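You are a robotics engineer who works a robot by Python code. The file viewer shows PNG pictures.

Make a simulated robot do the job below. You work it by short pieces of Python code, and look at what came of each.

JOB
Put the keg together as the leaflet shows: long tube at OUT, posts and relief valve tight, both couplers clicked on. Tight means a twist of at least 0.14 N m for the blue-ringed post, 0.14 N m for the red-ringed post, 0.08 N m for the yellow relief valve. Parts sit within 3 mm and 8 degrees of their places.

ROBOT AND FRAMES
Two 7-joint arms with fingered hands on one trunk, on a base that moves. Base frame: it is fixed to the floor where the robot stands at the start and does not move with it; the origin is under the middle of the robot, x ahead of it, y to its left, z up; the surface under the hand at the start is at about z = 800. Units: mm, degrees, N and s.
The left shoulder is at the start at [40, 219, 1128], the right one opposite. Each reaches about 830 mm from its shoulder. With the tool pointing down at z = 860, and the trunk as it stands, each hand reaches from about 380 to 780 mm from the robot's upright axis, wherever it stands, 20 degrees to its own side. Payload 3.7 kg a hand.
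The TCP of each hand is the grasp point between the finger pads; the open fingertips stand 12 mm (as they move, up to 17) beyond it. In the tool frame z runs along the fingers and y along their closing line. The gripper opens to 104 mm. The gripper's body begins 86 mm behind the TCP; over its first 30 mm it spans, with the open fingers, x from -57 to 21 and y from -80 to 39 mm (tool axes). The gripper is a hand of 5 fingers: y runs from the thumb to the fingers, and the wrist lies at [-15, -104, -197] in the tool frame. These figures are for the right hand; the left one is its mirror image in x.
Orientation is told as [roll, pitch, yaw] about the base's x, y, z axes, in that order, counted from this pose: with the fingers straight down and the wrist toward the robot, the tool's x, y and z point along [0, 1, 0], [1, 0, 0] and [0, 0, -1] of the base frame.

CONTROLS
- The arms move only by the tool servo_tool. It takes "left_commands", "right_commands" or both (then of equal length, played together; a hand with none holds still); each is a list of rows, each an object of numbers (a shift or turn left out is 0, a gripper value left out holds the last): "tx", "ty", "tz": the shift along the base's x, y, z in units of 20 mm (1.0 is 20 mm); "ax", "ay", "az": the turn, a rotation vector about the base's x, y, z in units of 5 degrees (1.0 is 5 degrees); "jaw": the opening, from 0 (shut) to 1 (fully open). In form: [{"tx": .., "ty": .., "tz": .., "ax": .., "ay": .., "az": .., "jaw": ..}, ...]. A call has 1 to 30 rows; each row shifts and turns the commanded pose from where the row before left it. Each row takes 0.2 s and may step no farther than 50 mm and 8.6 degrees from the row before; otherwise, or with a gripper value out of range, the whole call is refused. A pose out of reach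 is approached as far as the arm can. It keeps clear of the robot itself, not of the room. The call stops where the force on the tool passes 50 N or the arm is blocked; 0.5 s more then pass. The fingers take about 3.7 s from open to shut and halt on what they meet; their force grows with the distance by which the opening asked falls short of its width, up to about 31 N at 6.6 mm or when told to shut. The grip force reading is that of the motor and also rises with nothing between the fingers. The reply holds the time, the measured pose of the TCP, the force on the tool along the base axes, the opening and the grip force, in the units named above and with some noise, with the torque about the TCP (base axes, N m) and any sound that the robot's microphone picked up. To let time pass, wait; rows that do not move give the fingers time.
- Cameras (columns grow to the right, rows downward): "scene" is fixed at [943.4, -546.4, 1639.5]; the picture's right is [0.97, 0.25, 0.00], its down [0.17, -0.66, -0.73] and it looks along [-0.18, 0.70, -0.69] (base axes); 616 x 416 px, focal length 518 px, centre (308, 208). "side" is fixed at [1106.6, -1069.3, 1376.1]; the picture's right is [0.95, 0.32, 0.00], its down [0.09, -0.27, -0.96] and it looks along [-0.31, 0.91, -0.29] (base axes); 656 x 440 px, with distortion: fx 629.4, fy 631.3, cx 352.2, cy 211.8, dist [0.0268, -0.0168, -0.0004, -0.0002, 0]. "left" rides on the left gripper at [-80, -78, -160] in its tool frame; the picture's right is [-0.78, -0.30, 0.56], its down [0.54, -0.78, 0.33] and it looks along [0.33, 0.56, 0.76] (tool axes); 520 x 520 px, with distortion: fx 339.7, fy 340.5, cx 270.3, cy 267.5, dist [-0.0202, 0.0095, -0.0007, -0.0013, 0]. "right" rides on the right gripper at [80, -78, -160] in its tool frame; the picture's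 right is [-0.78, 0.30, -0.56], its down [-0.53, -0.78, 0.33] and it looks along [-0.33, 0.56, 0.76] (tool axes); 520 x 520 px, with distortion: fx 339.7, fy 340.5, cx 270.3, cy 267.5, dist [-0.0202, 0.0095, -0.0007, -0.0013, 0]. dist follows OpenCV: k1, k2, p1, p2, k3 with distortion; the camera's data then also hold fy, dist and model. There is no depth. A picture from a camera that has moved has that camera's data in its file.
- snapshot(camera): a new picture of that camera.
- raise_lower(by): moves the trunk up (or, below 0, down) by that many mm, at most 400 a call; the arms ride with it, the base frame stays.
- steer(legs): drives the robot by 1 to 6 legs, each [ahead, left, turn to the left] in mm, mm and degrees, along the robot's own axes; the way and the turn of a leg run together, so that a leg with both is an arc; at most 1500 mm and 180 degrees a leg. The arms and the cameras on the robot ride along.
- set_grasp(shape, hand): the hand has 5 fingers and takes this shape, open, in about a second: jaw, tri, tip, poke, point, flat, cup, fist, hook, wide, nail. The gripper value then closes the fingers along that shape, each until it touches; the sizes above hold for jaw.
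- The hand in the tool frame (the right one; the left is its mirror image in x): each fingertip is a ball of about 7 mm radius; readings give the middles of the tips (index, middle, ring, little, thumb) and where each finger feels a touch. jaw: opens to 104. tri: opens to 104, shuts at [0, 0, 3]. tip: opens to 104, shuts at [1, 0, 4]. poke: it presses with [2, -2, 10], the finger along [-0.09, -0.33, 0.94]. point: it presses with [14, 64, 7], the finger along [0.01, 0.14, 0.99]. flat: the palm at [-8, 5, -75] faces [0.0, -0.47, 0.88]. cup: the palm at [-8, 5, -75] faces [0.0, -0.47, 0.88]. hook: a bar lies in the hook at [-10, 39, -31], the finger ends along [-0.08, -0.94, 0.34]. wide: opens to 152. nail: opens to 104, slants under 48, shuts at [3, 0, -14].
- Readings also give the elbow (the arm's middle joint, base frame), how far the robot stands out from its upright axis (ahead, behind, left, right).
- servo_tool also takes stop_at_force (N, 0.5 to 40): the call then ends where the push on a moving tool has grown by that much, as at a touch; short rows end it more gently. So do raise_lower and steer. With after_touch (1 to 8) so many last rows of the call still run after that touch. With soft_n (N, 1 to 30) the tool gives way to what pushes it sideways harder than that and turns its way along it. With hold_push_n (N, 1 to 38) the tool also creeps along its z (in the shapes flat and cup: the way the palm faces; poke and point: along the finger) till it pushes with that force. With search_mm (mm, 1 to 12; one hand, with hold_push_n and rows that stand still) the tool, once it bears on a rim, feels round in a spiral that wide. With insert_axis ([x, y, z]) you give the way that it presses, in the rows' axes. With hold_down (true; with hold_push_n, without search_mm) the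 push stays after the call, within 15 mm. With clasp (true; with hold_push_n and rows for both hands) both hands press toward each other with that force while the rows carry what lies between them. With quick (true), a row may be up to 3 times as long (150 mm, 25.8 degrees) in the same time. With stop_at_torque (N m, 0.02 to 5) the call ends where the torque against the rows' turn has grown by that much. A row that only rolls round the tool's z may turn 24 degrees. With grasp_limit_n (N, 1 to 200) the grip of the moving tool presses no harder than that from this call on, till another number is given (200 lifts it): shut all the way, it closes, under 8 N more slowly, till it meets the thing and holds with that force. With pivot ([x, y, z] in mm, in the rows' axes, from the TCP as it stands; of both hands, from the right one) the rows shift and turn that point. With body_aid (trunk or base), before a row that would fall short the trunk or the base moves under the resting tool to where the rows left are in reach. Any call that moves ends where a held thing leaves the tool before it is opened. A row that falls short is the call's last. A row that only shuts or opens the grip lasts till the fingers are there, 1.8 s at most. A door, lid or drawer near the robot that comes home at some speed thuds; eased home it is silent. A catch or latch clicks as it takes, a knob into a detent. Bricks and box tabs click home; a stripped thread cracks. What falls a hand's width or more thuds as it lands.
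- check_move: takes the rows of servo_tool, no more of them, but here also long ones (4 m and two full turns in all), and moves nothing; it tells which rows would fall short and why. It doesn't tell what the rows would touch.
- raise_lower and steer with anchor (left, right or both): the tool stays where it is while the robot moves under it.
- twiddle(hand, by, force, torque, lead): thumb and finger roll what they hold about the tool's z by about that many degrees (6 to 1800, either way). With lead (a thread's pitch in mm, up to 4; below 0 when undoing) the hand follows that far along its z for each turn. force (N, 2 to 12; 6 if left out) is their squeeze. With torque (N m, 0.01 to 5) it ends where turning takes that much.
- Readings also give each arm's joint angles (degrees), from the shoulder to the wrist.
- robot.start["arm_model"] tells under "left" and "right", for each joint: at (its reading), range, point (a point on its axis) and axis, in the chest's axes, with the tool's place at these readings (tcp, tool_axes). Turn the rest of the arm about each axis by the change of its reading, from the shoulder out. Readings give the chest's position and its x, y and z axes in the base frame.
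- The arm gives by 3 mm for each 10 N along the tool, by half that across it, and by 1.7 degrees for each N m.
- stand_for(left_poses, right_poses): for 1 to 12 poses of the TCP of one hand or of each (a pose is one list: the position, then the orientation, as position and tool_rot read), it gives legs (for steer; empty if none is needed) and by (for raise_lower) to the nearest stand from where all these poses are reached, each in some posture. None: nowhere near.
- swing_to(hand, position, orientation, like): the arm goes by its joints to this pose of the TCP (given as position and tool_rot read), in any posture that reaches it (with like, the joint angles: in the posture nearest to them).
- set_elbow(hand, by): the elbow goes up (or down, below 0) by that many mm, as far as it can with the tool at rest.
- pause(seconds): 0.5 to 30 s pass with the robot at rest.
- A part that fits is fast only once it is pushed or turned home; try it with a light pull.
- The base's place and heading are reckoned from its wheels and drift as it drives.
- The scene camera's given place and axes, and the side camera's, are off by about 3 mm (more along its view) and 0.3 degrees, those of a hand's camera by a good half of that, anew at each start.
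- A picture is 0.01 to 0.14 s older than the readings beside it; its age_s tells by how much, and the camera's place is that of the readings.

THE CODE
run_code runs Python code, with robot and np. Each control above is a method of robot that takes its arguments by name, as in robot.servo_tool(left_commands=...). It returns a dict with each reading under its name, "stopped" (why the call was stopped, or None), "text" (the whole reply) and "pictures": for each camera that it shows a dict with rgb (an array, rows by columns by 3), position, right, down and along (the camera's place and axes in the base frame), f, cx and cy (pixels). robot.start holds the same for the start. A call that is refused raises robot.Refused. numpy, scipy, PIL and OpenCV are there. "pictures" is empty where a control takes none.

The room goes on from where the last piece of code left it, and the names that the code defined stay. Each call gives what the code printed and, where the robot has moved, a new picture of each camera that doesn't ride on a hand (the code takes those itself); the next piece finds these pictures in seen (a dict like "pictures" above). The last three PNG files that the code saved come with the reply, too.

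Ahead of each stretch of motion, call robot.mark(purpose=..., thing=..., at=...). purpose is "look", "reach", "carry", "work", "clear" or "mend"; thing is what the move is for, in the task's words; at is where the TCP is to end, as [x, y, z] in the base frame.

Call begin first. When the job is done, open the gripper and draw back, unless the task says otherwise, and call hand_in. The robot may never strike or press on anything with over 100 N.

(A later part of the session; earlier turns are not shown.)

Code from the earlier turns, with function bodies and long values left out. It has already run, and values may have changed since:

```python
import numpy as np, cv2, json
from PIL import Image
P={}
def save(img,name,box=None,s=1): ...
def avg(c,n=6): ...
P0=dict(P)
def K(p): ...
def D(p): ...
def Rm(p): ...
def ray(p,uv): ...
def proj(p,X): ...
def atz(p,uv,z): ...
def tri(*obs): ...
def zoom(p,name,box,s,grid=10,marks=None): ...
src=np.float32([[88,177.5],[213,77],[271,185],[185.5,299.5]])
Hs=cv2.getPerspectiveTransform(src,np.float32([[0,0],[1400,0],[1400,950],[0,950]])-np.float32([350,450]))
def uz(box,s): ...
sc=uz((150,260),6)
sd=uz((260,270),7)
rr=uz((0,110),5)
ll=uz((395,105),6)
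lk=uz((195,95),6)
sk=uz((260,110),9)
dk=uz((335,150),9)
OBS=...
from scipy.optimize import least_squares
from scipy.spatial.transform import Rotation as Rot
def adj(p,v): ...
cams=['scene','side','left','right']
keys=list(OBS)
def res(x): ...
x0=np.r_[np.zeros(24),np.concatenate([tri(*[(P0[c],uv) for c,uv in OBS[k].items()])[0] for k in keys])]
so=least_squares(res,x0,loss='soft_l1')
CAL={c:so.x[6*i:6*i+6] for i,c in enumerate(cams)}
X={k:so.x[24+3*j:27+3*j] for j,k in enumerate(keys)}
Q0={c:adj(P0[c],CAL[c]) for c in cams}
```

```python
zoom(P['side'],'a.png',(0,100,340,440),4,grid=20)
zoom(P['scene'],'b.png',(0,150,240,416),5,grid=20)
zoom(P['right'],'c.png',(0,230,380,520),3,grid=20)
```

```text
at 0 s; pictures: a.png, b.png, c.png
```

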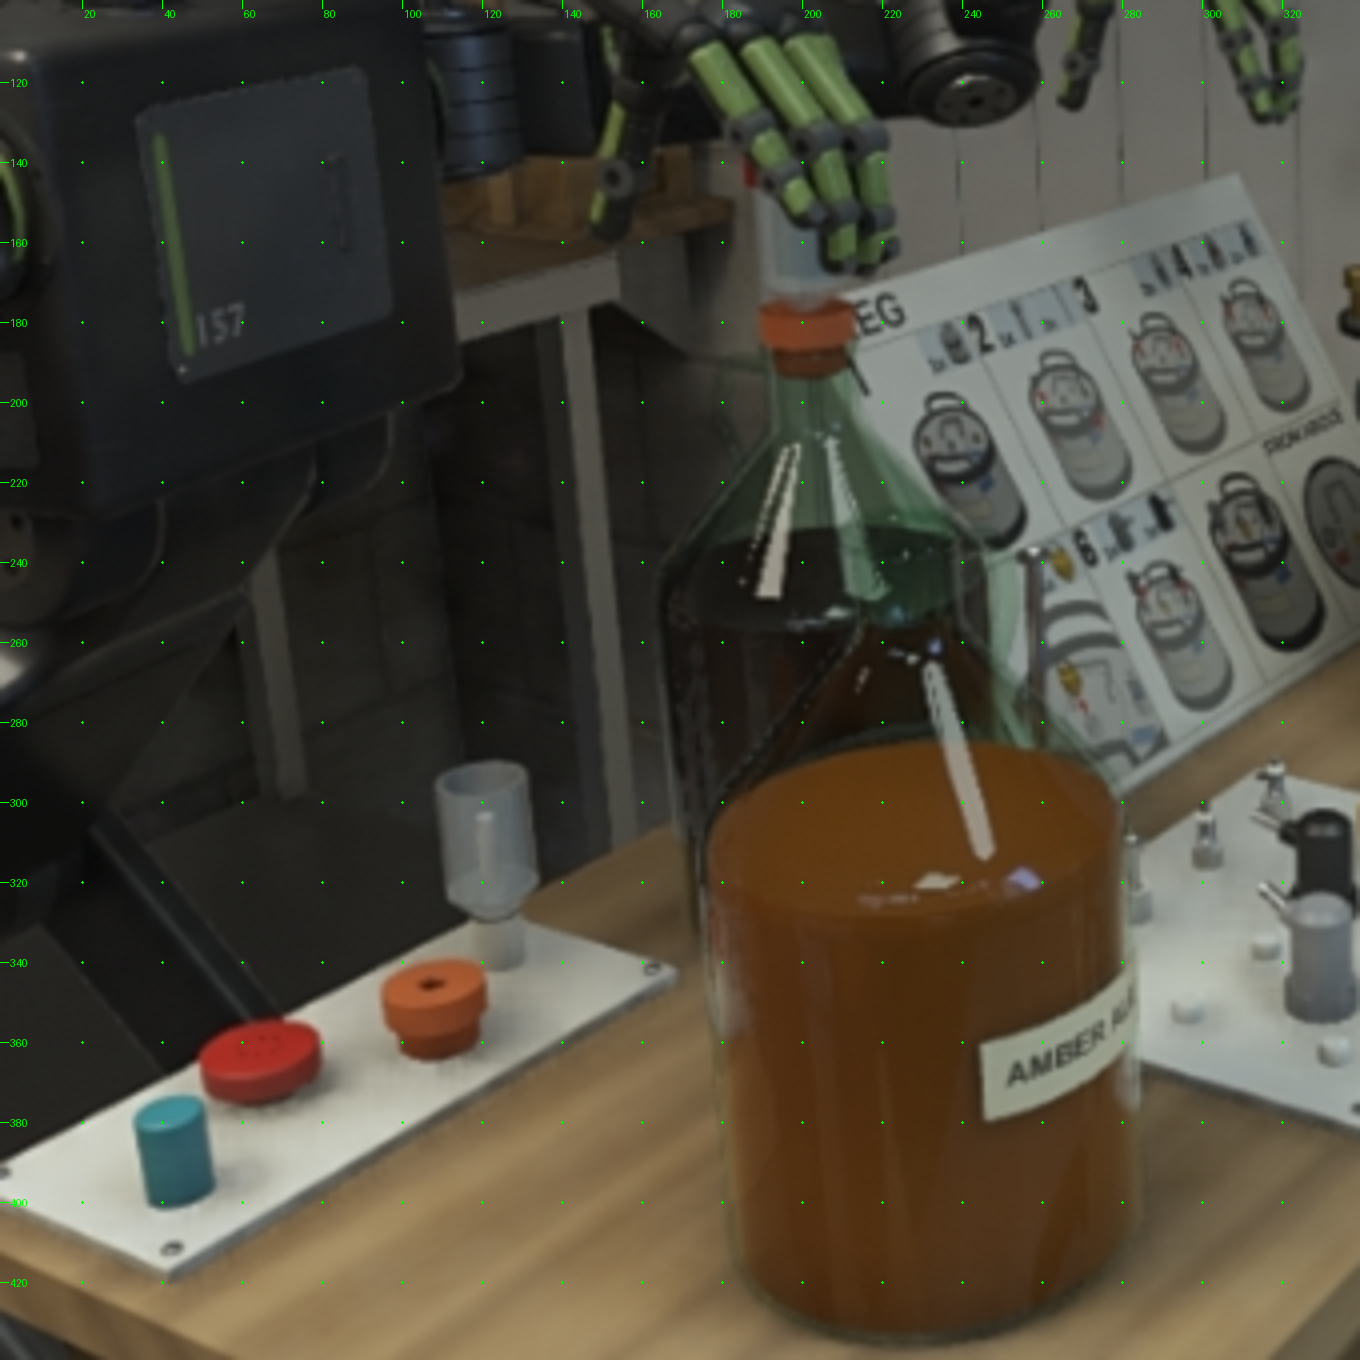

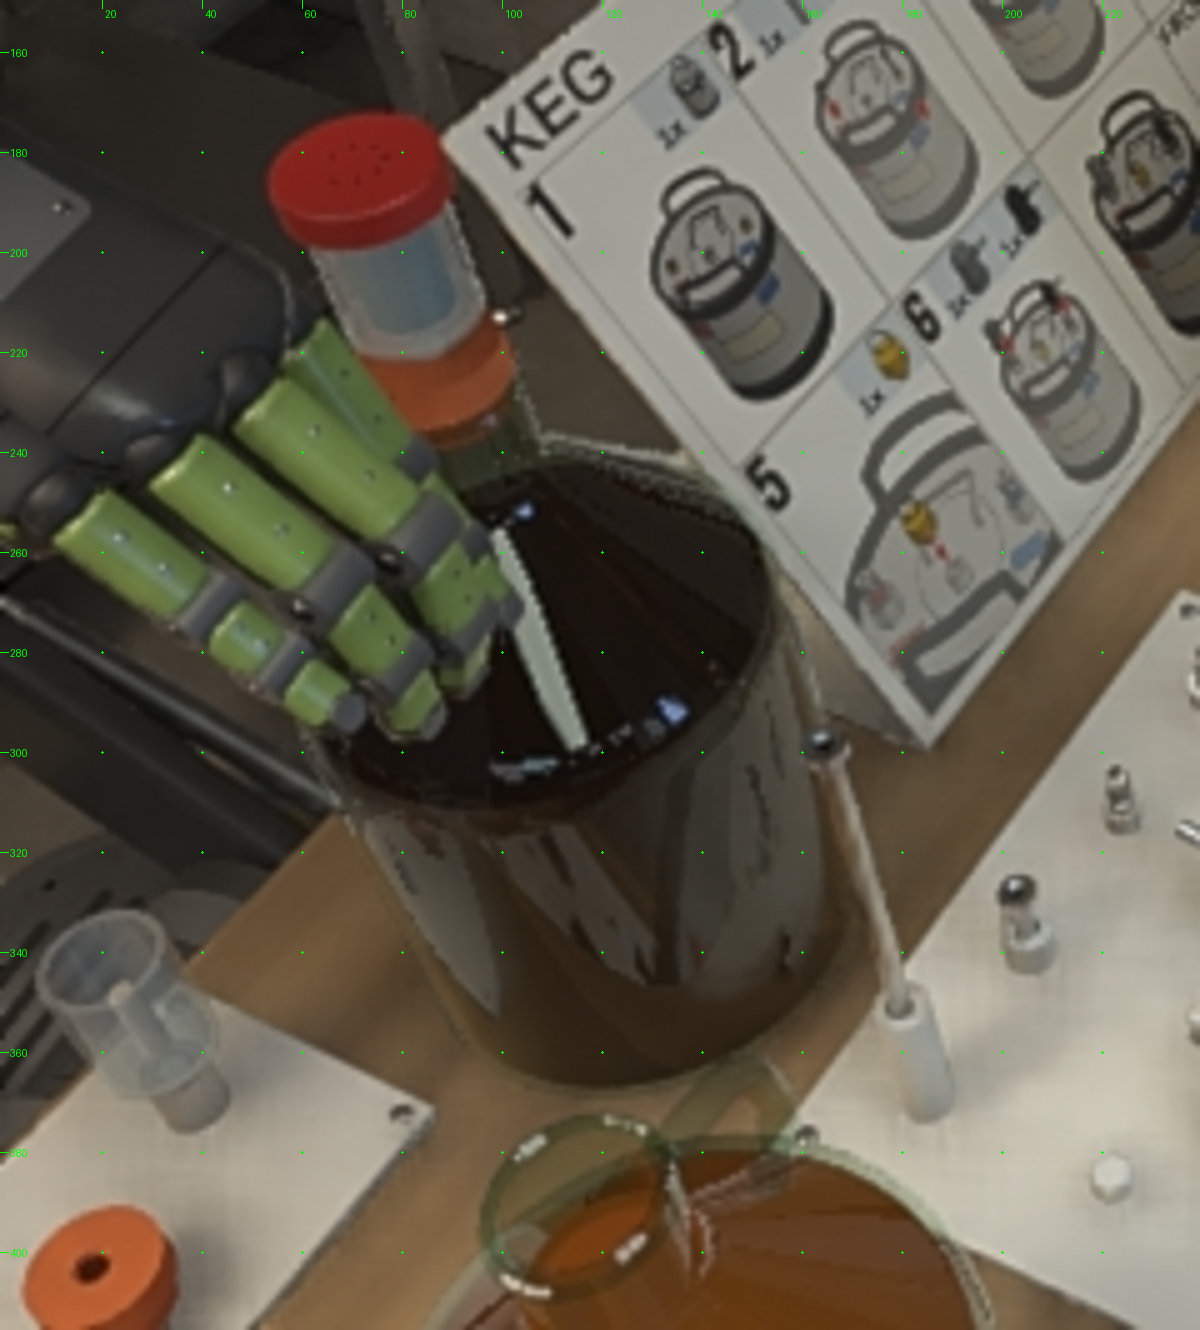

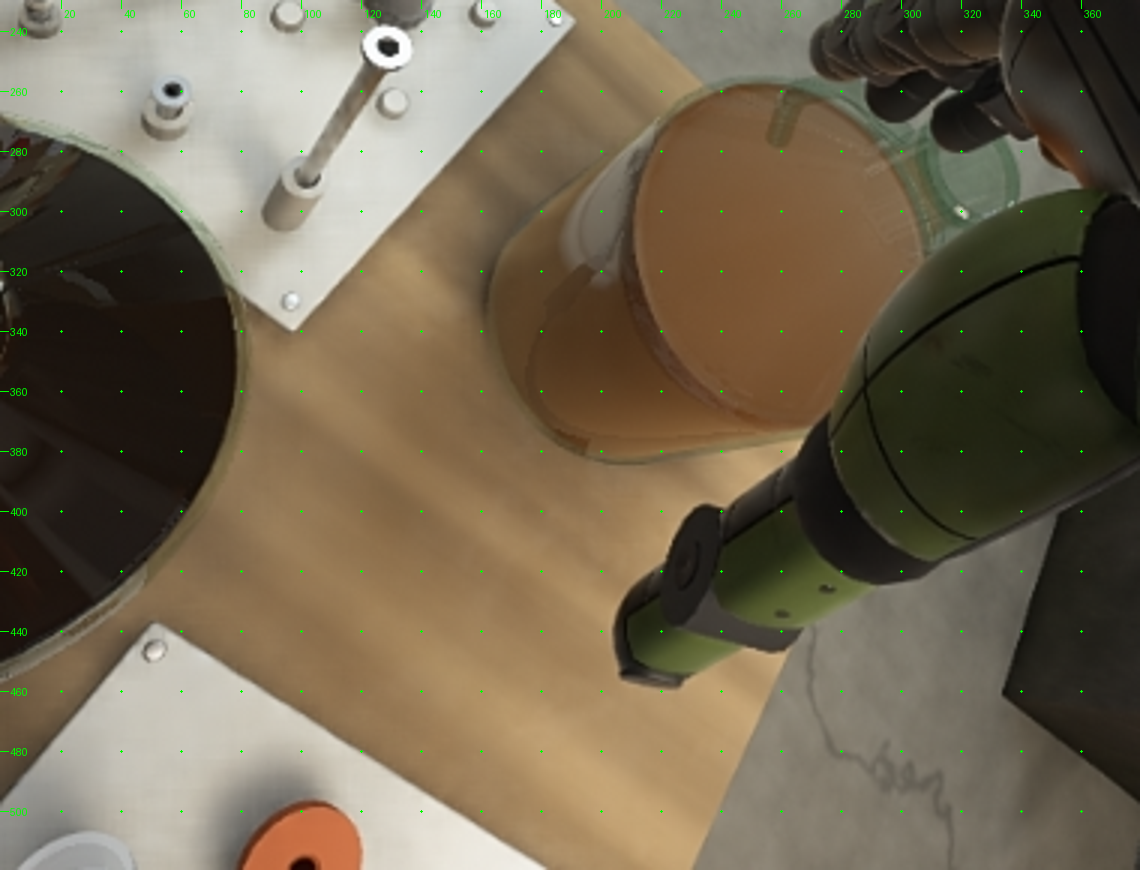

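```python
a=uz((0,100),4);b=uz((0,150),5);c=uz((0,230),3)
S,Dd,L,Rr=Q0['scene'],Q0['side'],Q0['left'],Q0['right']
print('bung',tri((S,b(435,385)),(Dd,a(807,326))))
print('airlock top',tri((S,b(360,166)),(Dd,a(795,160))))
print('amber mouth',tri((S,b(577,1205)),(Rr,c(968,175)),(Dd,a(905,512))))
print('leaflet TL',tri((S,b(440,137)),(Dd,a(790,305))), 'TR',tri((Dd,a(1240,174)),(L,(156,516)),(S,(213,77))))
print('leaflet BL',atz(S,b(928,748),800))
print('edge near',atz(S,b(190,968),800),atz(S,b(335,812),800),atz(Dd,a(670,825),800),atz(Dd,a(530,912),800), atz(L,(240,511),800))
print('edge far',atz(S,(310,415),800),atz(S,(404,216),800),atz(S,(455,103),800),atz(S,(304,68),800))
print('edge right',atz(Rr,c(700,860),800),atz(Rr,c(785,660),800),atz(Dd,a(5,1250),800),atz(Dd,a(235,1357),800))
print('dark bottom',atz(S,b(600,1090),800),atz(S,b(850,940),800))
print('handles',tri((S,sk(320,130)),(Dd,dk(360,165))),tri((S,sk(108,395)),(Dd,dk(170,210)),(L,lk(635,725))),tri((S,sk(1075,330)),(Dd,dk(1020,235)),(L,lk(118,335))),tri((S,sk(897,610)),(Dd,dk(850,335)),(L,lk(470,72))))
print('co2',tri((S,(272,76)),(Dd,dk(186,52))))
print('2nd leaflet',tri((S,(451,20)),(Dd,(517,129))))
AM=robot.start['arm_model']
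print(robot.start['text'])
```

```text
bung (array([ 492.5, -105.6, 1092.9]), [[-0.4, -0.0], [0.3, 0.1]])
airlock top (array([ 484.8,  -93.2, 1165.9]), [[-0.5, -0.1], [0.3, 0.1]])
amber mouth (array([ 660.1, -320.3, 1085.7]), [[-0.4, -2.9], [2.1, -3.1], [-1.7, 3.1]])
leaflet TL (array([ 402.7,   24. , 1065. ]), [[-1.4, -0.2], [1.1, 0.3]]) TR (array([ 476.5,  429.8, 1061. ]), [[-2.2, 1.4], [8.1, -4.1], [2.5, -4.9]])
leaflet BL [5.52474017e+02 5.59256590e-01 8.00000000e+02]
edge near [ 331.32361234 -161.07888983  800.        ] [342.75864605 -86.39875579 800.        ] [352.60819928 -50.19598465 800.        ] [ 344.98796102 -154.65455145  800.        ] [461.41051111 562.59058704 800.        ]
edge far [ 851.52956327 -165.11872917  800.        ] [944.94609097 350.29906648 800.        ] [1034.68007381  881.91156949  800.        ] [538.17298198 973.10156717 800.        ]
edge right [ 439.22206231 -468.96598503  800.        ] [ 535.37649428 -483.71656681  800.        ] [ 330.32761598 -447.93706476  800.        ] [ 460.8469224  -472.14378197  800.        ]
dark bottom [ 502.55910922 -167.27334086  800.        ] [561.29171744 -88.21403251 800.        ]
handles (array([ 697.7,  303.1, 1042.8]), [[-0.1, 0.0], [0.1, -0.0]]) (array([ 678.8,  202.1, 1045.9]), [[-0.6, -3.1], [-0.3, 2.9], [-0.3, -3.0]]) (array([ 873.6,  274.6, 1042. ]), [[-0.2, -0.5], [-0.3, 1.1], [-1.1, -1.1]]) (array([ 854.1,  172. , 1042.6]), [[-0.1, -0.5], [0.1, 0.4], [0.2, -0.3]])
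co2 (array([ 581.7,  511.3, 1022.9]), [[-0.3, 0.0], [0.3, 0.0]])
2nd leaflet (array([ 974.1,  859.4, 1058.9]), [[-0.3, 0.1], [0.3, -0.1]])
time_s: 0.0
left_position: [528.2, 218.5, 1148.3]
left_tool_rot: [0.0, 0.1, 0.0]
left_ft_force: [-0.5, -0.1, 0.2]
left_ft_torque: [0.02, -0.02, -0.01]
left_finger_gap: 103.6
left_grasp_force: 0.1
left_shape: jaw
left_fingertips: [[-5.5, 57.5, 3.2], [10.8, 59.1, 2.8], [28.0, 60.3, -0.4], [43.0, 57.1, -18.7], [-0.1, -58.8, 2.3]]
left_joint angles: [90.9, 38.9, -47.3, 95.6, 63.1, -108.6, 41.7]
left_elbow: [298.1, 405.9, 1146.5]
right_position: [542.8, -230.9, 1164.4]
right_tool_rot: [0.0, 0.1, 0.0]
right_ft_force: [-0.4, 0.0, 0.7]
right_ft_torque: [0.02, -0.02, 0.0]
right_finger_gap: 103.5
right_grasp_force: 0.0
right_shape: jaw
right_fingertips: [[5.5, 58.8, 3.6], [-11.0, 58.8, 4.1], [-27.2, 58.8, 0.6], [-43.1, 57.5, -19.5], [-0.5, -58.8, 2.8]]
right_joint angles: [120.0, 45.9, -88.8, 89.6, -94.9, 86.0, -136.2]
right_elbow: [243.8, -432.6, 1246.4]
trunk travel left (down, up): [-365.0, 106.0]
robot x, y, heading: [1.0, -0.7, -0.0]
stands out: [619.0, 365.0, 486.0, 500.0]
chest position: [2.8, 0.3, 1127.3]
chest axes: [[1.0, 0.0, -0.0024], [0.0, 1.0, 0.0001], [0.0024, -0.0001, 1.0]]
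at 0 s; pictures: none, as the robot has not moved
```

```python
print('table2 legs',atz(Rr,(306,123),0),atz(Rr,(402,208),0),'top corners',atz(Rr,(391,21),850),atz(Rr,(505,166),850))
print('rack leg',atz(Rr,(67,106),0),atz(Rr,(214,36),0),atz(S,(562,326),0))
print('bin',atz(S,(436,335),0),atz(S,(457,265),450))
print('dark',atz(Rr,(334,460),0),atz(Rr,(352,402),0),atz(Rr,(405,519),0))
print('wall',atz(Rr,(265,40),0),atz(Rr,(325,92),0),atz(S,(500,298),0),atz(S,(555,318),0))
def plan_view(p,z,ext=(-800,2600,-2000,1400),s=4):
    xs=np.arange(ext[1],ext[0],-s);ys=np.arange(ext[3],ext[2],-s)
    Y,Xx=np.meshgrid(ys,xs);W=np.stack([Xx,Y,np.full_like(Xx,z)],-1).reshape(-1,3).astype(float)
    c=(W-p['position'])@Rm(p).T; ok=(c[:,2]>10)&(np.hypot(c[:,0],c[:,1])<1.3*c[:,2])
    uv=proj(p,W); uv[~ok]=-10
    uv=uv.reshape(len(xs),len(ys),2).astype(np.float32)
    return cv2.remap(p['rgb'],uv[...,0],uv[...,1],cv2.INTER_LINEAR)
im=plan_view(Rr,0);im2=plan_view(L,0);im3=plan_view(S,0)
o=np.where(im.sum(-1,keepdims=True)>0,im,im2)
Image.fromarray(np.hstack([o,im3])).save('a.png')
for poses in [[[763,170,1030,0,0,0],[788,309,1030,0,0,0],[788,309,1230,0,0,0]],[[631,-80,845,0,0,-60],[806,29,830,0,0,-30],[747,-129,845,0,0,-30]]]:
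    print(robot.stand_for(left_poses=poses))
zoom(P['side'],'b.png',(0,0,656,440),2,grid=0)
```

```text
table2 legs [2631.20503903 -604.95349699    0.        ] [ 2668.0381536  -1643.23459244     0.        ] top corners [2298.01065058 -488.07710837  850.        ] [ 2211.40263883 -1412.36513457   850.        ]
rack leg [1520.24558058  389.64198429    0.        ] [2655.65562102  179.35415304    0.        ] [1.58789070e+03 7.65698492e+02 2.27373675e-13]
bin [1136.09682653  606.56228272    0.        ] [1125.36937968  553.14492569  450.        ]
dark [  727.52942064 -1391.44713055     0.        ] [ 1020.07424932 -1443.12368628     0.        ] [  619.31378877 -1927.36579967     0.        ]
wall [3063.8681297   -70.79422958    0.        ] [3135.1748796 -646.9866513    0.       ] [1365.24914047  840.0604911     0.        ] [ 1.56562272e+03  7.96577167e+02 -2.27373675e-13]
{'stopped': None, 'text': 'legs: [[225.0, 0.0, 0.0]]\nby: 100.0', 'legs': [[225.0, 0.0, 0.0]], 'by': 100.0, 'pictures': {}}
{'stopped': None, 'text': 'legs: [[225.0, -75.0, 0.0]]\nby: 0.0', 'legs': [[225.0, -75.0, 0.0]], 'by': 0.0, 'pictures': {}}
at 0 s; pictures: scene, side, a.png, b.png
```

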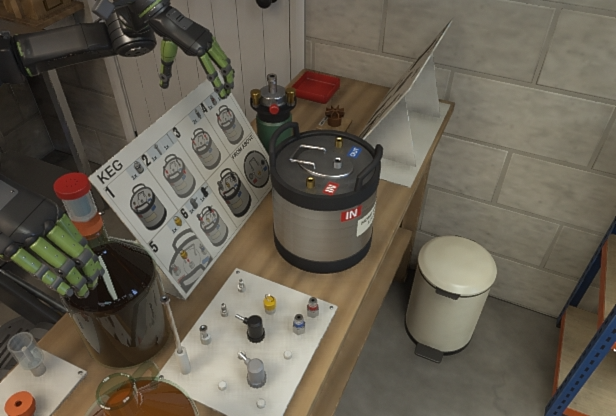

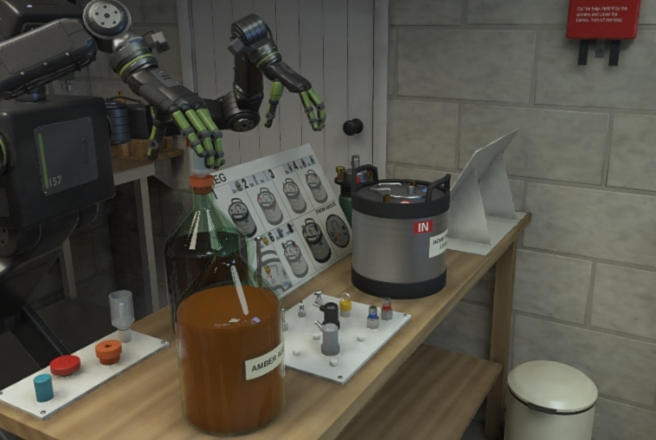

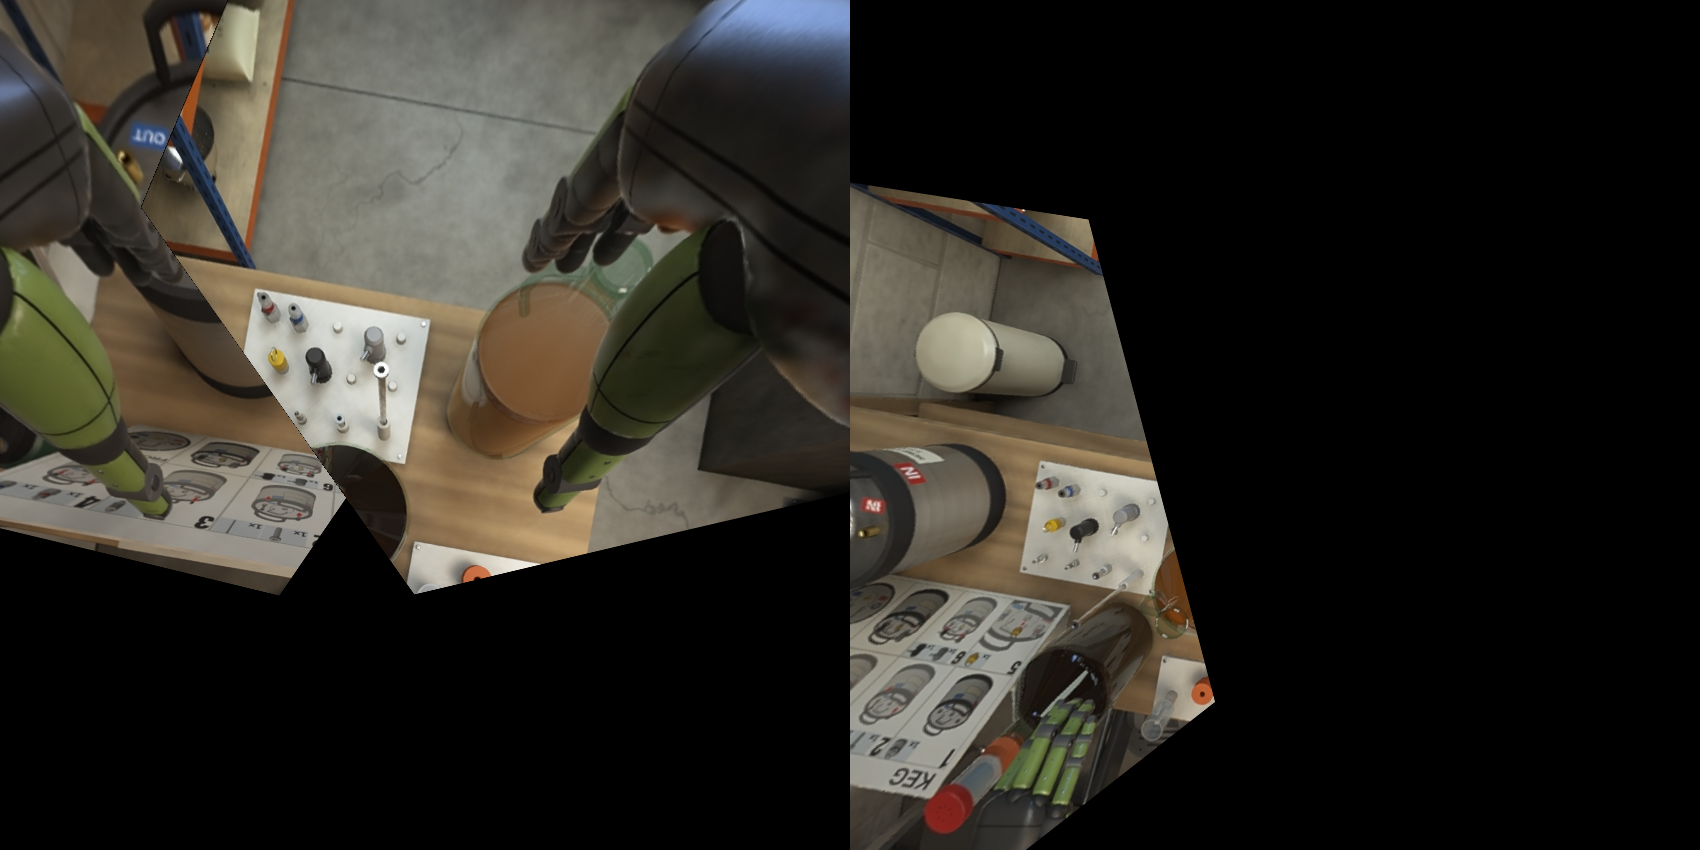

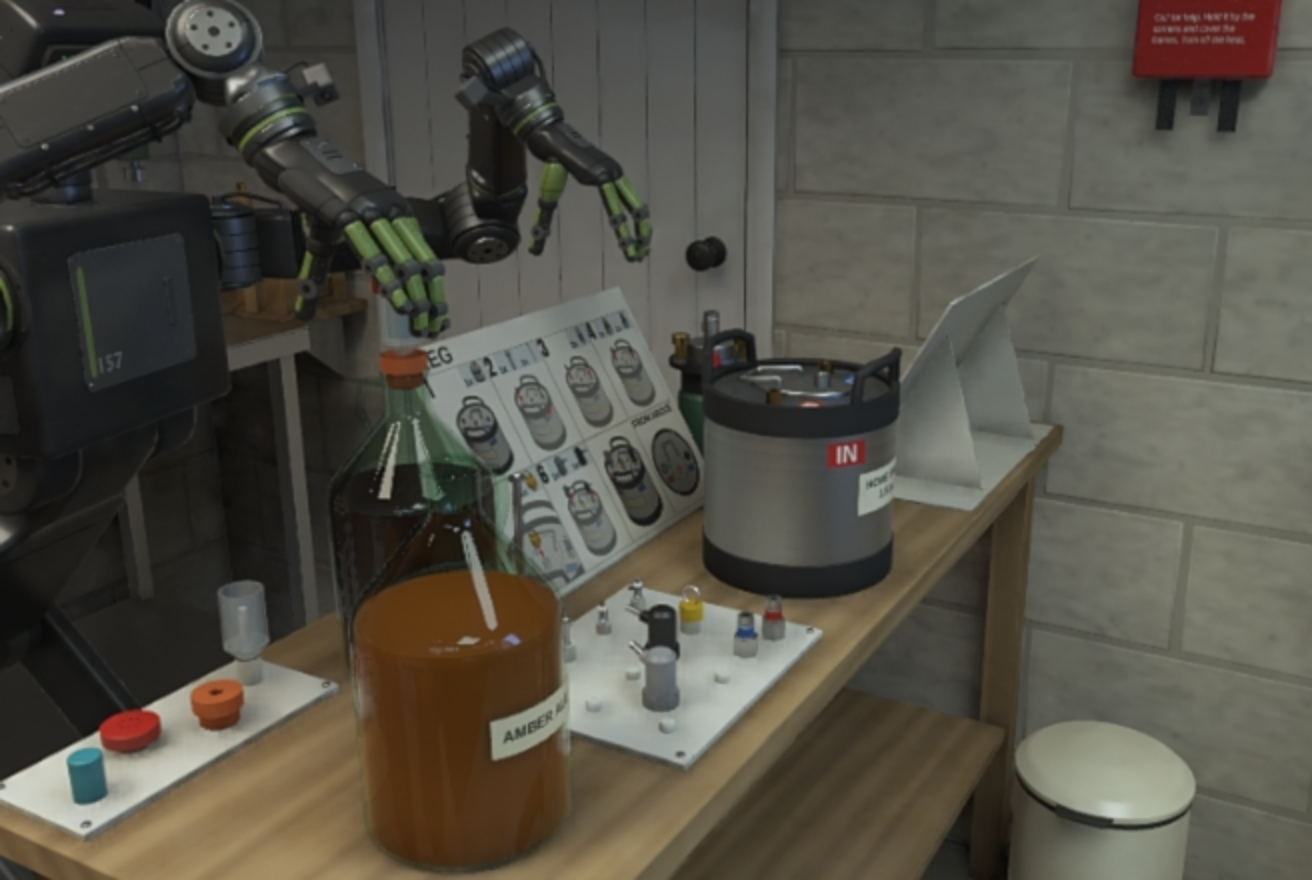

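```python
def level_view(p,yaw,pitch,f=420,W=1100,Hh=900,g=0.6):
    y,t=np.radians([yaw,pitch]); al=np.array([np.cos(y)*np.cos(t),np.sin(y)*np.cos(t),-np.sin(t)]);ri=np.array([np.sin(y),-np.cos(y),0]);dn=np.cross(al,ri)
    u,v=np.meshgrid(np.arange(W),np.arange(Hh));d=((u-W/2)/f)[...,None]*ri+((v-Hh/2)/f)[...,None]*dn+al
    c=d.reshape(-1,3)@Rm(p).T; ok=(c[:,2]>0.01)&(np.hypot(c[:,0],c[:,1])<1.3*c[:,2])
    uv=proj(p,p['position']+d.reshape(-1,3)*1000);uv[~ok]=-10;uv=uv.reshape(Hh,W,2).astype(np.float32)
    im=cv2.remap(p['rgb'],uv[...,0],uv[...,1],cv2.INTER_CUBIC)
    return dict(rgb=(255*(im/255.)**g).astype(np.uint8),position=p['position'],right=ri,down=dn,along=al,f=f,cx=W/2,cy=Hh/2)
save(level_view(Rr,-45,40,f=480,W=1300,Hh=1100),'a.png')
save((255*(P['scene']['rgb']/255.)**0.5),'b.png',(0,0,200,416),3)
save((255*(P['side']['rgb']/255.)**0.5),'c.png',(0,0,260,440),3)
```

```text
at 0 s; pictures: a.png, b.png, c.png
```

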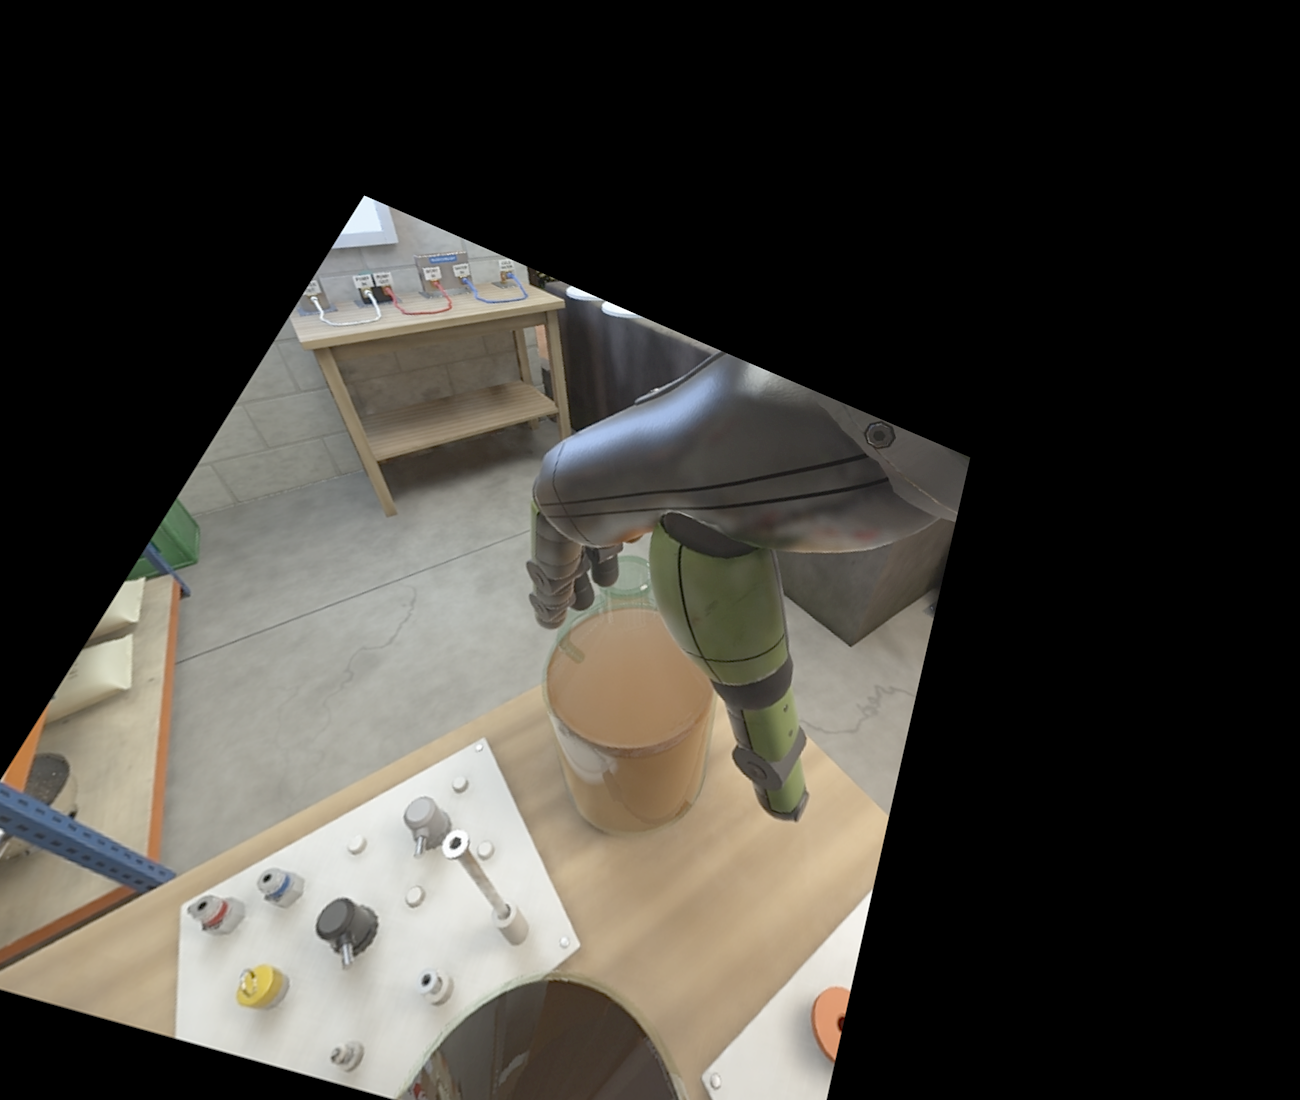

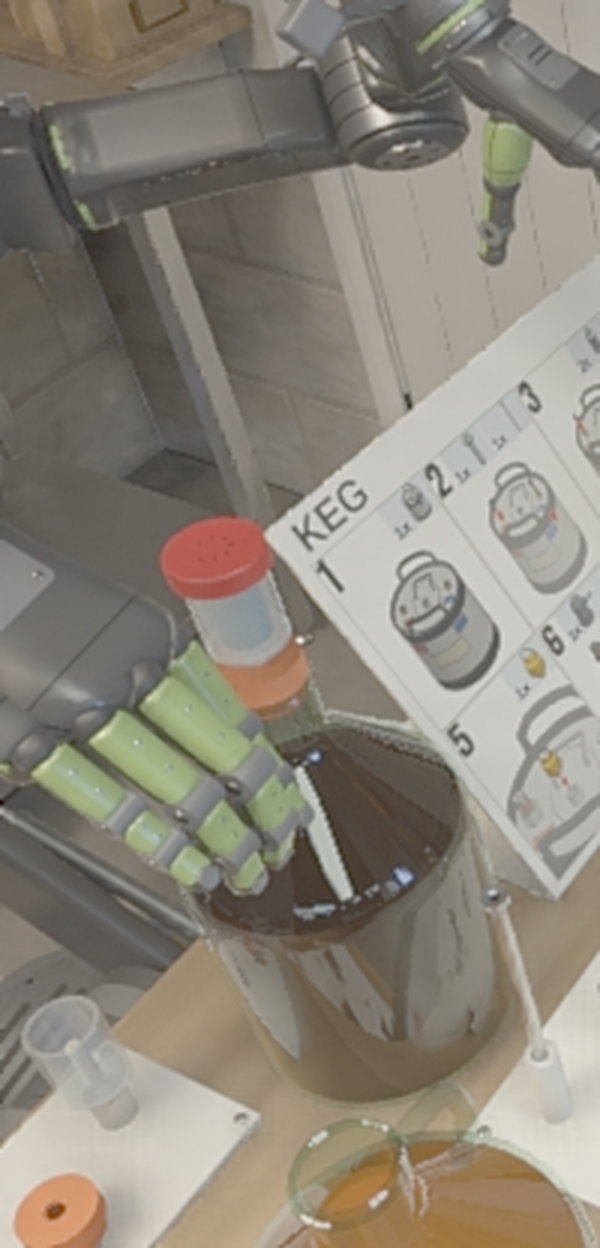

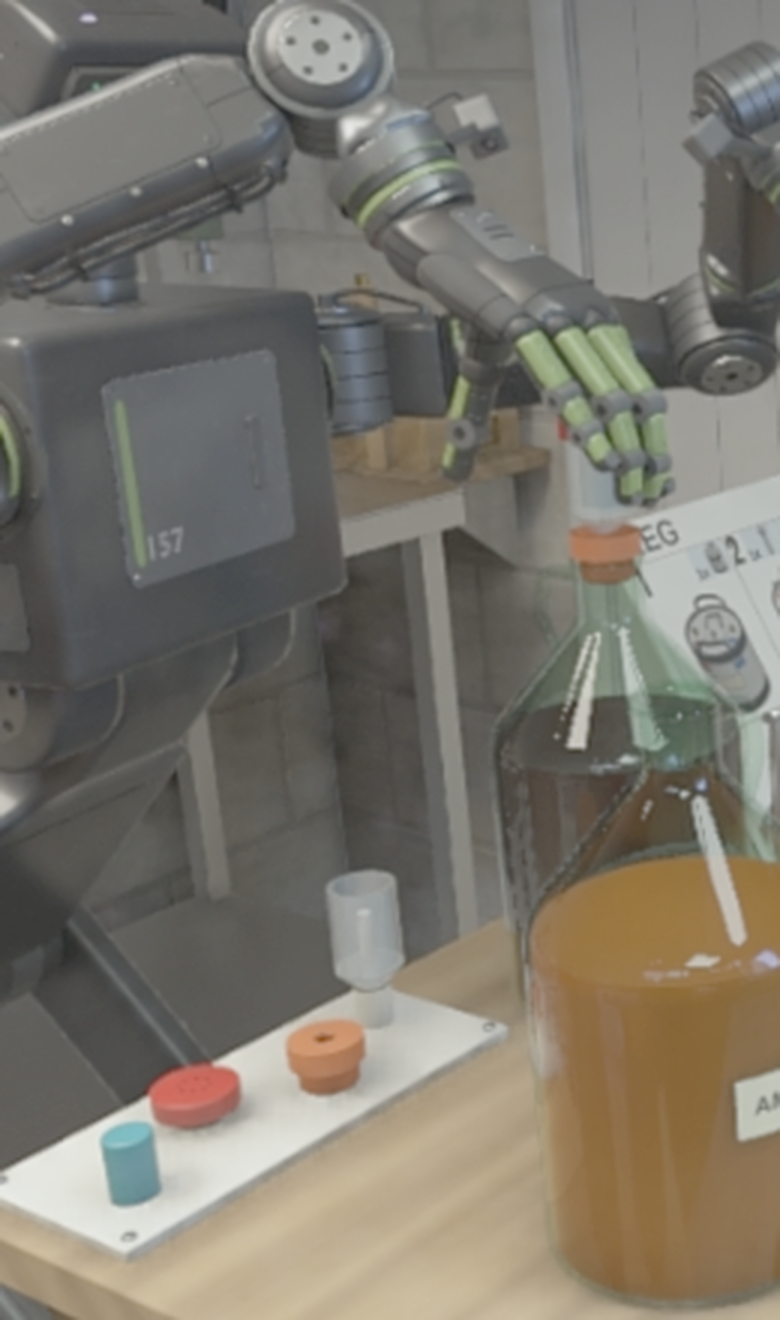

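```python
R0=np.array([[0,1,0],[1,0,0],[0,0,-1.]]).T
def Rt(rpy): return Rot.from_euler('xyz',rpy,degrees=True).as_matrix()@R0
ST={'r':robot.start}
def upd(r):
    if 'left_position' in r: ST['r']=r
    return r
def state():
    r=robot.snapshot(camera='scene'); return upd(r)
def show(r,h='left'):
    print('t',r.get('time_s'),'stopped',r['stopped'],{k[len(h)+1:]:r[k] for k in r if k.startswith(h+'_')}, {k:r[k] for k in r if not k.startswith(('left_','right_')) and k not in('text','pictures','stopped','time_s','chest axes','stands out')})
def path_rows(p0,r0,way,step=40,astep=7.5,jaw=None,ease=True):
    # way: list of (pos,rpy); smooth path through the waypoints
    ps=[np.array(p0,float)]+[np.array(w[0],float) for w in way]
    rs=Rot.from_euler('xyz',[r0]+[w[1] for w in way],degrees=True)
    from scipy.spatial.transform import Slerp
    from scipy.interpolate import PchipInterpolator
    seg=[max(np.linalg.norm(ps[i+1]-ps[i])/step,np.degrees((rs[i+1]*rs[i].inv()).magnitude())/astep,1e-3) for i in range(len(way))]
    s=np.r_[0,np.cumsum(seg)]; f=PchipInterpolator(s,np.array(ps)); sl=Slerp(s,rs)
    n=max(1,int(np.ceil(s[-1]+(1 if ease and s[-1]>.6 else 0))))
    while True:
        w=np.ones(n)
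        if ease and n>2: w[0]=w[-1]=.5
        t=np.clip(np.r_[0,np.cumsum(w)]/w.sum()*s[-1],0,s[-1]); pp=f(t); qq=sl(t); rows=[];ok=True
        for i in range(n):
            d=(pp[i+1]-pp[i]); a=np.degrees((qq[i+1]*qq[i].inv()).as_rotvec())
            if np.linalg.norm(d)>49 or np.linalg.norm(a)>8.5: ok=False
            row=dict(tx=d[0]/20,ty=d[1]/20,tz=d[2]/20,ax=a[0]/5,ay=a[1]/5,az=a[2]/5); row={k:float(v) for k,v in row.items()}
            if jaw is not None: row['jaw']=float(jaw)
            rows.append(row)
        if ok: return rows
        n+=1
r=state();print(r['text'])
rows=path_rows(robot.start['right_position'],robot.start['right_tool_rot'],[([440,-350,1164],[0,0,-80])])
print(len(rows),robot.check_move(right_commands=rows)['text'])
U=np.array([np.cos(np.radians(-10.15)),np.sin(np.radians(-10.15)),0]);V=np.array([-U[1],U[0],0])
def uv_(p): return np.array([np.dot(p,U),np.dot(p,V),p[2]]).round(0)
print('room corner',uv_(atz(S,(54,150),0)),'back table leg',uv_(atz(Dd,(73,299),0)),'pedal',uv_(atz(S,(428,360),30)),'bin',uv_(atz(S,(436,325),0)))
for px in [(0,328),(20,315),(35,322),(48,330),(0,380)]: print(atz(S,px,250).round(),atz(S,px,150).round())
```

```text
taken
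12 every row is in reach
right fingertips at the last pose, as now bent (base frame): [[456.0, -405.0, 1163.0], [439.0, -409.0, 1162.0], [422.0, -412.0, 1166.0], [407.0, -412.0, 1185.0], [429.0, -291.0, 1164.0]]
room corner [-1088.  1058.     0.] back table leg [-1405.  1054.     0.] pedal [1012.  666.   30.] bin [1000.  840.    0.]
[-217.  108.  250.] [-301.  156.  150.]
[-188.  167.  250.] [-270.  218.  150.]
[-125.  156.  250.] [-202.  206.  150.]
[-68. 140. 250.] [-141.  190.  150.]
[-99. -42. 250.] [-174.   -6.  150.]
at 0 s; pictures: scene, side
```

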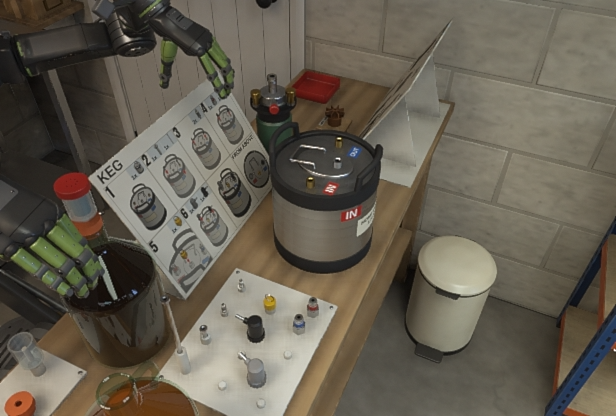

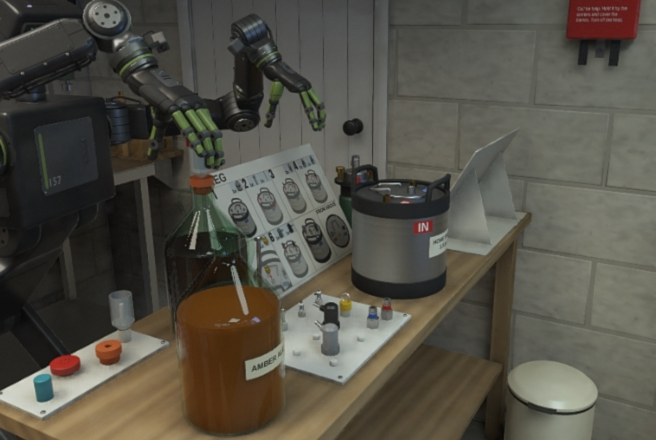

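```python
robot.mark(purpose='reach',thing='keg: lift the arms over the carboys to drive round the bench',at=[528,218,1248])
r=upd(robot.raise_lower(by=100));print(r['text'])
robot.mark(purpose='look',thing='floor on the way round the bench',at=[440,-350,1264])
rows=path_rows(r['right_position'],r['right_tool_rot'],[([440,-350,1264],[0,0,-80])])
r=upd(robot.servo_tool(right_commands=rows));print(r['text'])
p=avg('right',3);PL1=p
save(level_view(p,-100,55,f=420,W=1300,Hh=1100),'a.png')
```

```text
time_s: 1.8
left_position: [529.6, 218.4, 1246.4]
left_tool_rot: [0.1, 0.2, 0.0]
left_ft_force: [0.1, -0.7, -0.4]
left_ft_torque: [-0.01, 0.0, -0.01]
left_finger_gap: 103.6
left_grasp_force: 0.0
left_shape: jaw
left_fingertips: [[-5.5, 57.5, 3.2], [10.8, 59.1, 2.8], [28.0, 60.3, -0.4], [43.0, 57.1, -18.7], [-0.1, -58.8, 2.3]]
left_joint angles: [91.2, 39.1, -47.6, 95.6, 63.4, -108.5, 41.8]
left_elbow: [293.5, 408.5, 1248.4]
right_position: [543.9, -231.5, 1264.3]
right_tool_rot: [0.0, 0.2, 0.0]
right_ft_force: [0.3, 0.9, -0.4]
right_ft_torque: [-0.01, -0.01, -0.02]
right_finger_gap: 103.5
right_grasp_force: 0.0
right_shape: jaw
right_fingertips: [[5.5, 58.8, 3.6], [-11.0, 58.8, 4.1], [-27.2, 58.8, 0.6], [-43.1, 57.5, -19.5], [-0.5, -58.8, 2.8]]
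right_joint angles: [120.2, 46.0, -89.0, 89.6, -94.7, 86.1, -136.2]
right_elbow: [241.9, -432.3, 1345.6]
trunk travel left (down, up): [-465.0, 6.0]
robot x, y, heading: [1.0, -0.7, -0.0]
stands out: [620.0, 293.0, 487.0, 500.0]
chest position: [3.3, -0.1, 1226.9]
chest axes: [[1.0, 0.0, -0.0032], [0.0, 1.0, 0.0001], [0.0032, -0.0001, 1.0]]
time_s: 5.2
left_position: [529.2, 217.8, 1247.4]
left_tool_rot: [0.0, 0.1, -0.1]
left_ft_force: [0.8, -0.7, 0.0]
left_ft_torque: [0.01, -0.01, 0.01]
left_finger_gap: 103.6
left_grasp_force: 0.0
left_shape: jaw
left_fingertips: [[-5.5, 57.5, 3.2], [10.8, 59.1, 2.8], [28.0, 60.3, -0.4], [43.0, 57.1, -18.7], [-0.1, -58.8, 2.3]]
left_joint angles: [91.2, 39.0, -47.6, 95.6, 63.3, -108.4, 41.8]
left_elbow: [295.1, 405.8, 1249.5]
right_position: [437.4, -348.8, 1266.1]
right_tool_rot: [-0.1, 0.0, -79.7]
right_ft_force: [0.3, 0.2, -0.4]
right_ft_torque: [-0.02, -0.03, 0.01]
right_finger_gap: 103.5
right_grasp_force: 0.1
right_shape: jaw
right_fingertips: [[5.5, 58.8, 3.6], [-11.0, 58.8, 4.1], [-27.2, 58.8, 0.6], [-43.1, 57.5, -19.5], [-0.5, -58.8, 2.8]]
right_joint angles: [147.3, 45.1, -124.2, 97.4, -86.0, 114.0, -67.2]
right_elbow: [177.0, -432.1, 1420.5]
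right joints allow a turn about the tool's z of: [40.0, -100.0]
trunk travel left (down, up): [-465.0, 6.0]
robot x, y, heading: [1.0, -0.7, -0.0]
stands out: [605.0, 293.0, 487.0, 511.0]
chest position: [3.3, -0.0, 1226.5]
chest axes: [[1.0, 0.0, -0.0025], [0.0, 1.0, 0.0002], [0.0025, -0.0002, 1.0]]
at 5 s; pictures: scene, side, a.png
```

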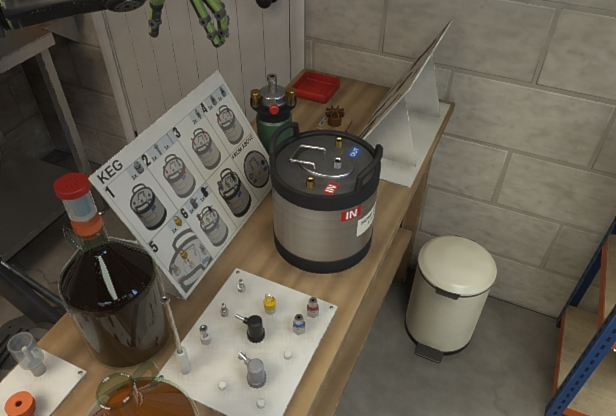

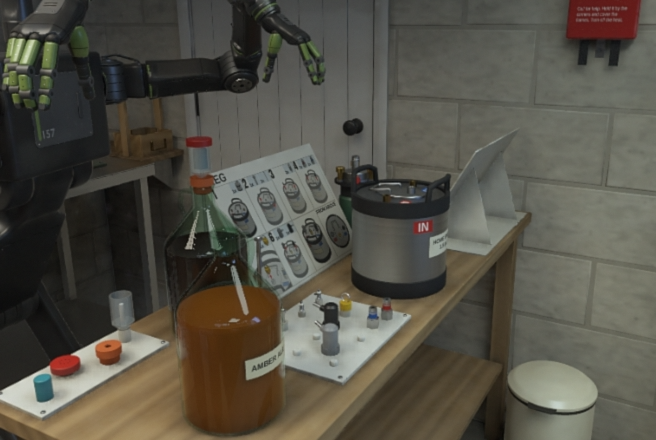

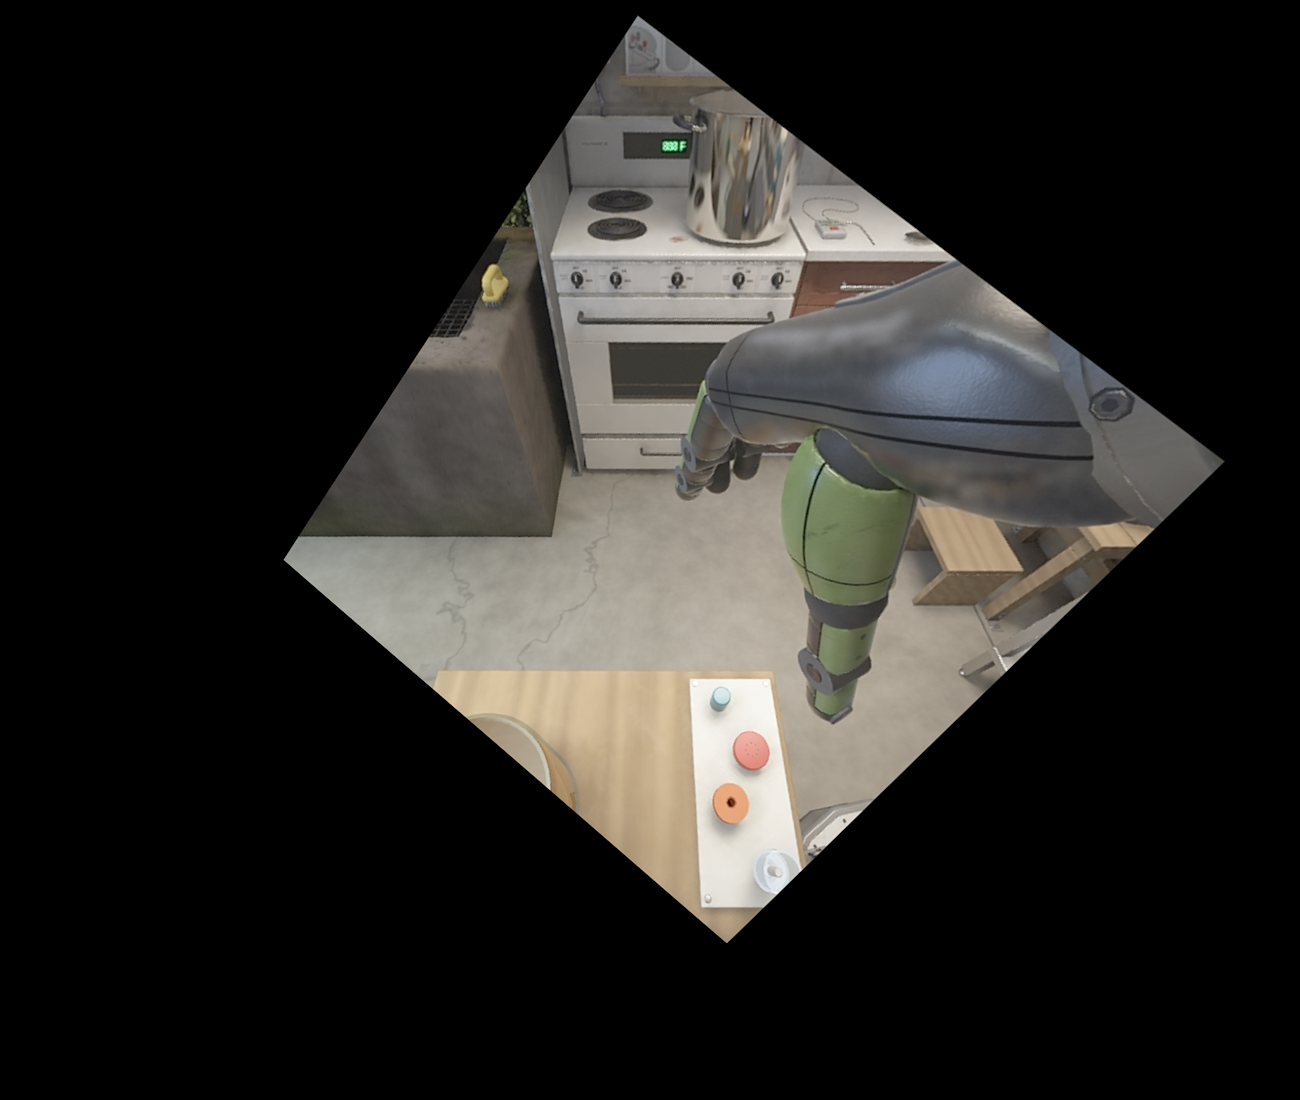

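```python
lv=level_view(adj(PL1,CAL['right']),-100,55,f=420,W=1300,Hh=1100)
for n,px,z in [('counter',(552,536),0),('stove',(585,470),0),('stool',(914,604),0),('stool2',(975,604),0),('foot',(962,675),0),('foot2',(976,607),60),('tc1',(438,672),800),('tc2',(772,672),800),('base',(802,822),200),('base2',(822,808),200),('base3',(865,800),200),('base',(802,822),100),('base2',(822,808),100),('base3',(865,800),100),('stand top',(1080,527),700),('stand top',(1097,548),700),('stand top',(1080,527),500),('stand top',(1097,548),500),('leg',(984,608),80),('counter top',(500,368),850)]:
    print(n,uv_(atz(lv,px,z)),atz(lv,px,z).round())
save(lv,'a.png',(780,440,1230,900),3)
```

```text
counter [  959. -1235.     0.] [  726. -1384.     0.]
stove [  855. -1629.     0.] [  554. -1754.     0.]
stool [-461. -915.    0.] [-615. -820.    0.]
stool2 [-693. -916.    0.] [-844. -779.    0.]
foot [-528. -643.    0.] [-633. -540.    0.]
foot2 [-639. -872.   60.] [-783. -746.   60.]
tc1 [ 861. -377.  800.] [ 781. -523.  800.]
tc2 [ 356. -379.  800.] [ 284. -435.  800.]
base [ 168. -211.  200.] [ 128. -237.  200.]
base2 [ 112. -240.  200.] [  68. -256.  200.]
base3 [  -0. -257.  200.] [ -46. -253.  200.]
base [ 137. -214.  100.] [  97. -235.  100.]
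base2 [  77. -246.  100.] [  32. -256.  100.]
base3 [ -44. -265.  100.] [ -90. -253.  100.]
stand top [-401. -737.  700.] [-525. -655.  700.]
stand top [-404. -681.  700.] [-518. -599.  700.]
stand top [-661. -895.  500.] [-808. -764.  500.]
stand top [-664. -823.  500.] [-799. -693.  500.]
leg [-649. -858.   80.] [-790. -730.   80.]
counter top [  903. -1100.   850.] [  694. -1242.   850.]
at 5 s; pictures: a.png
```

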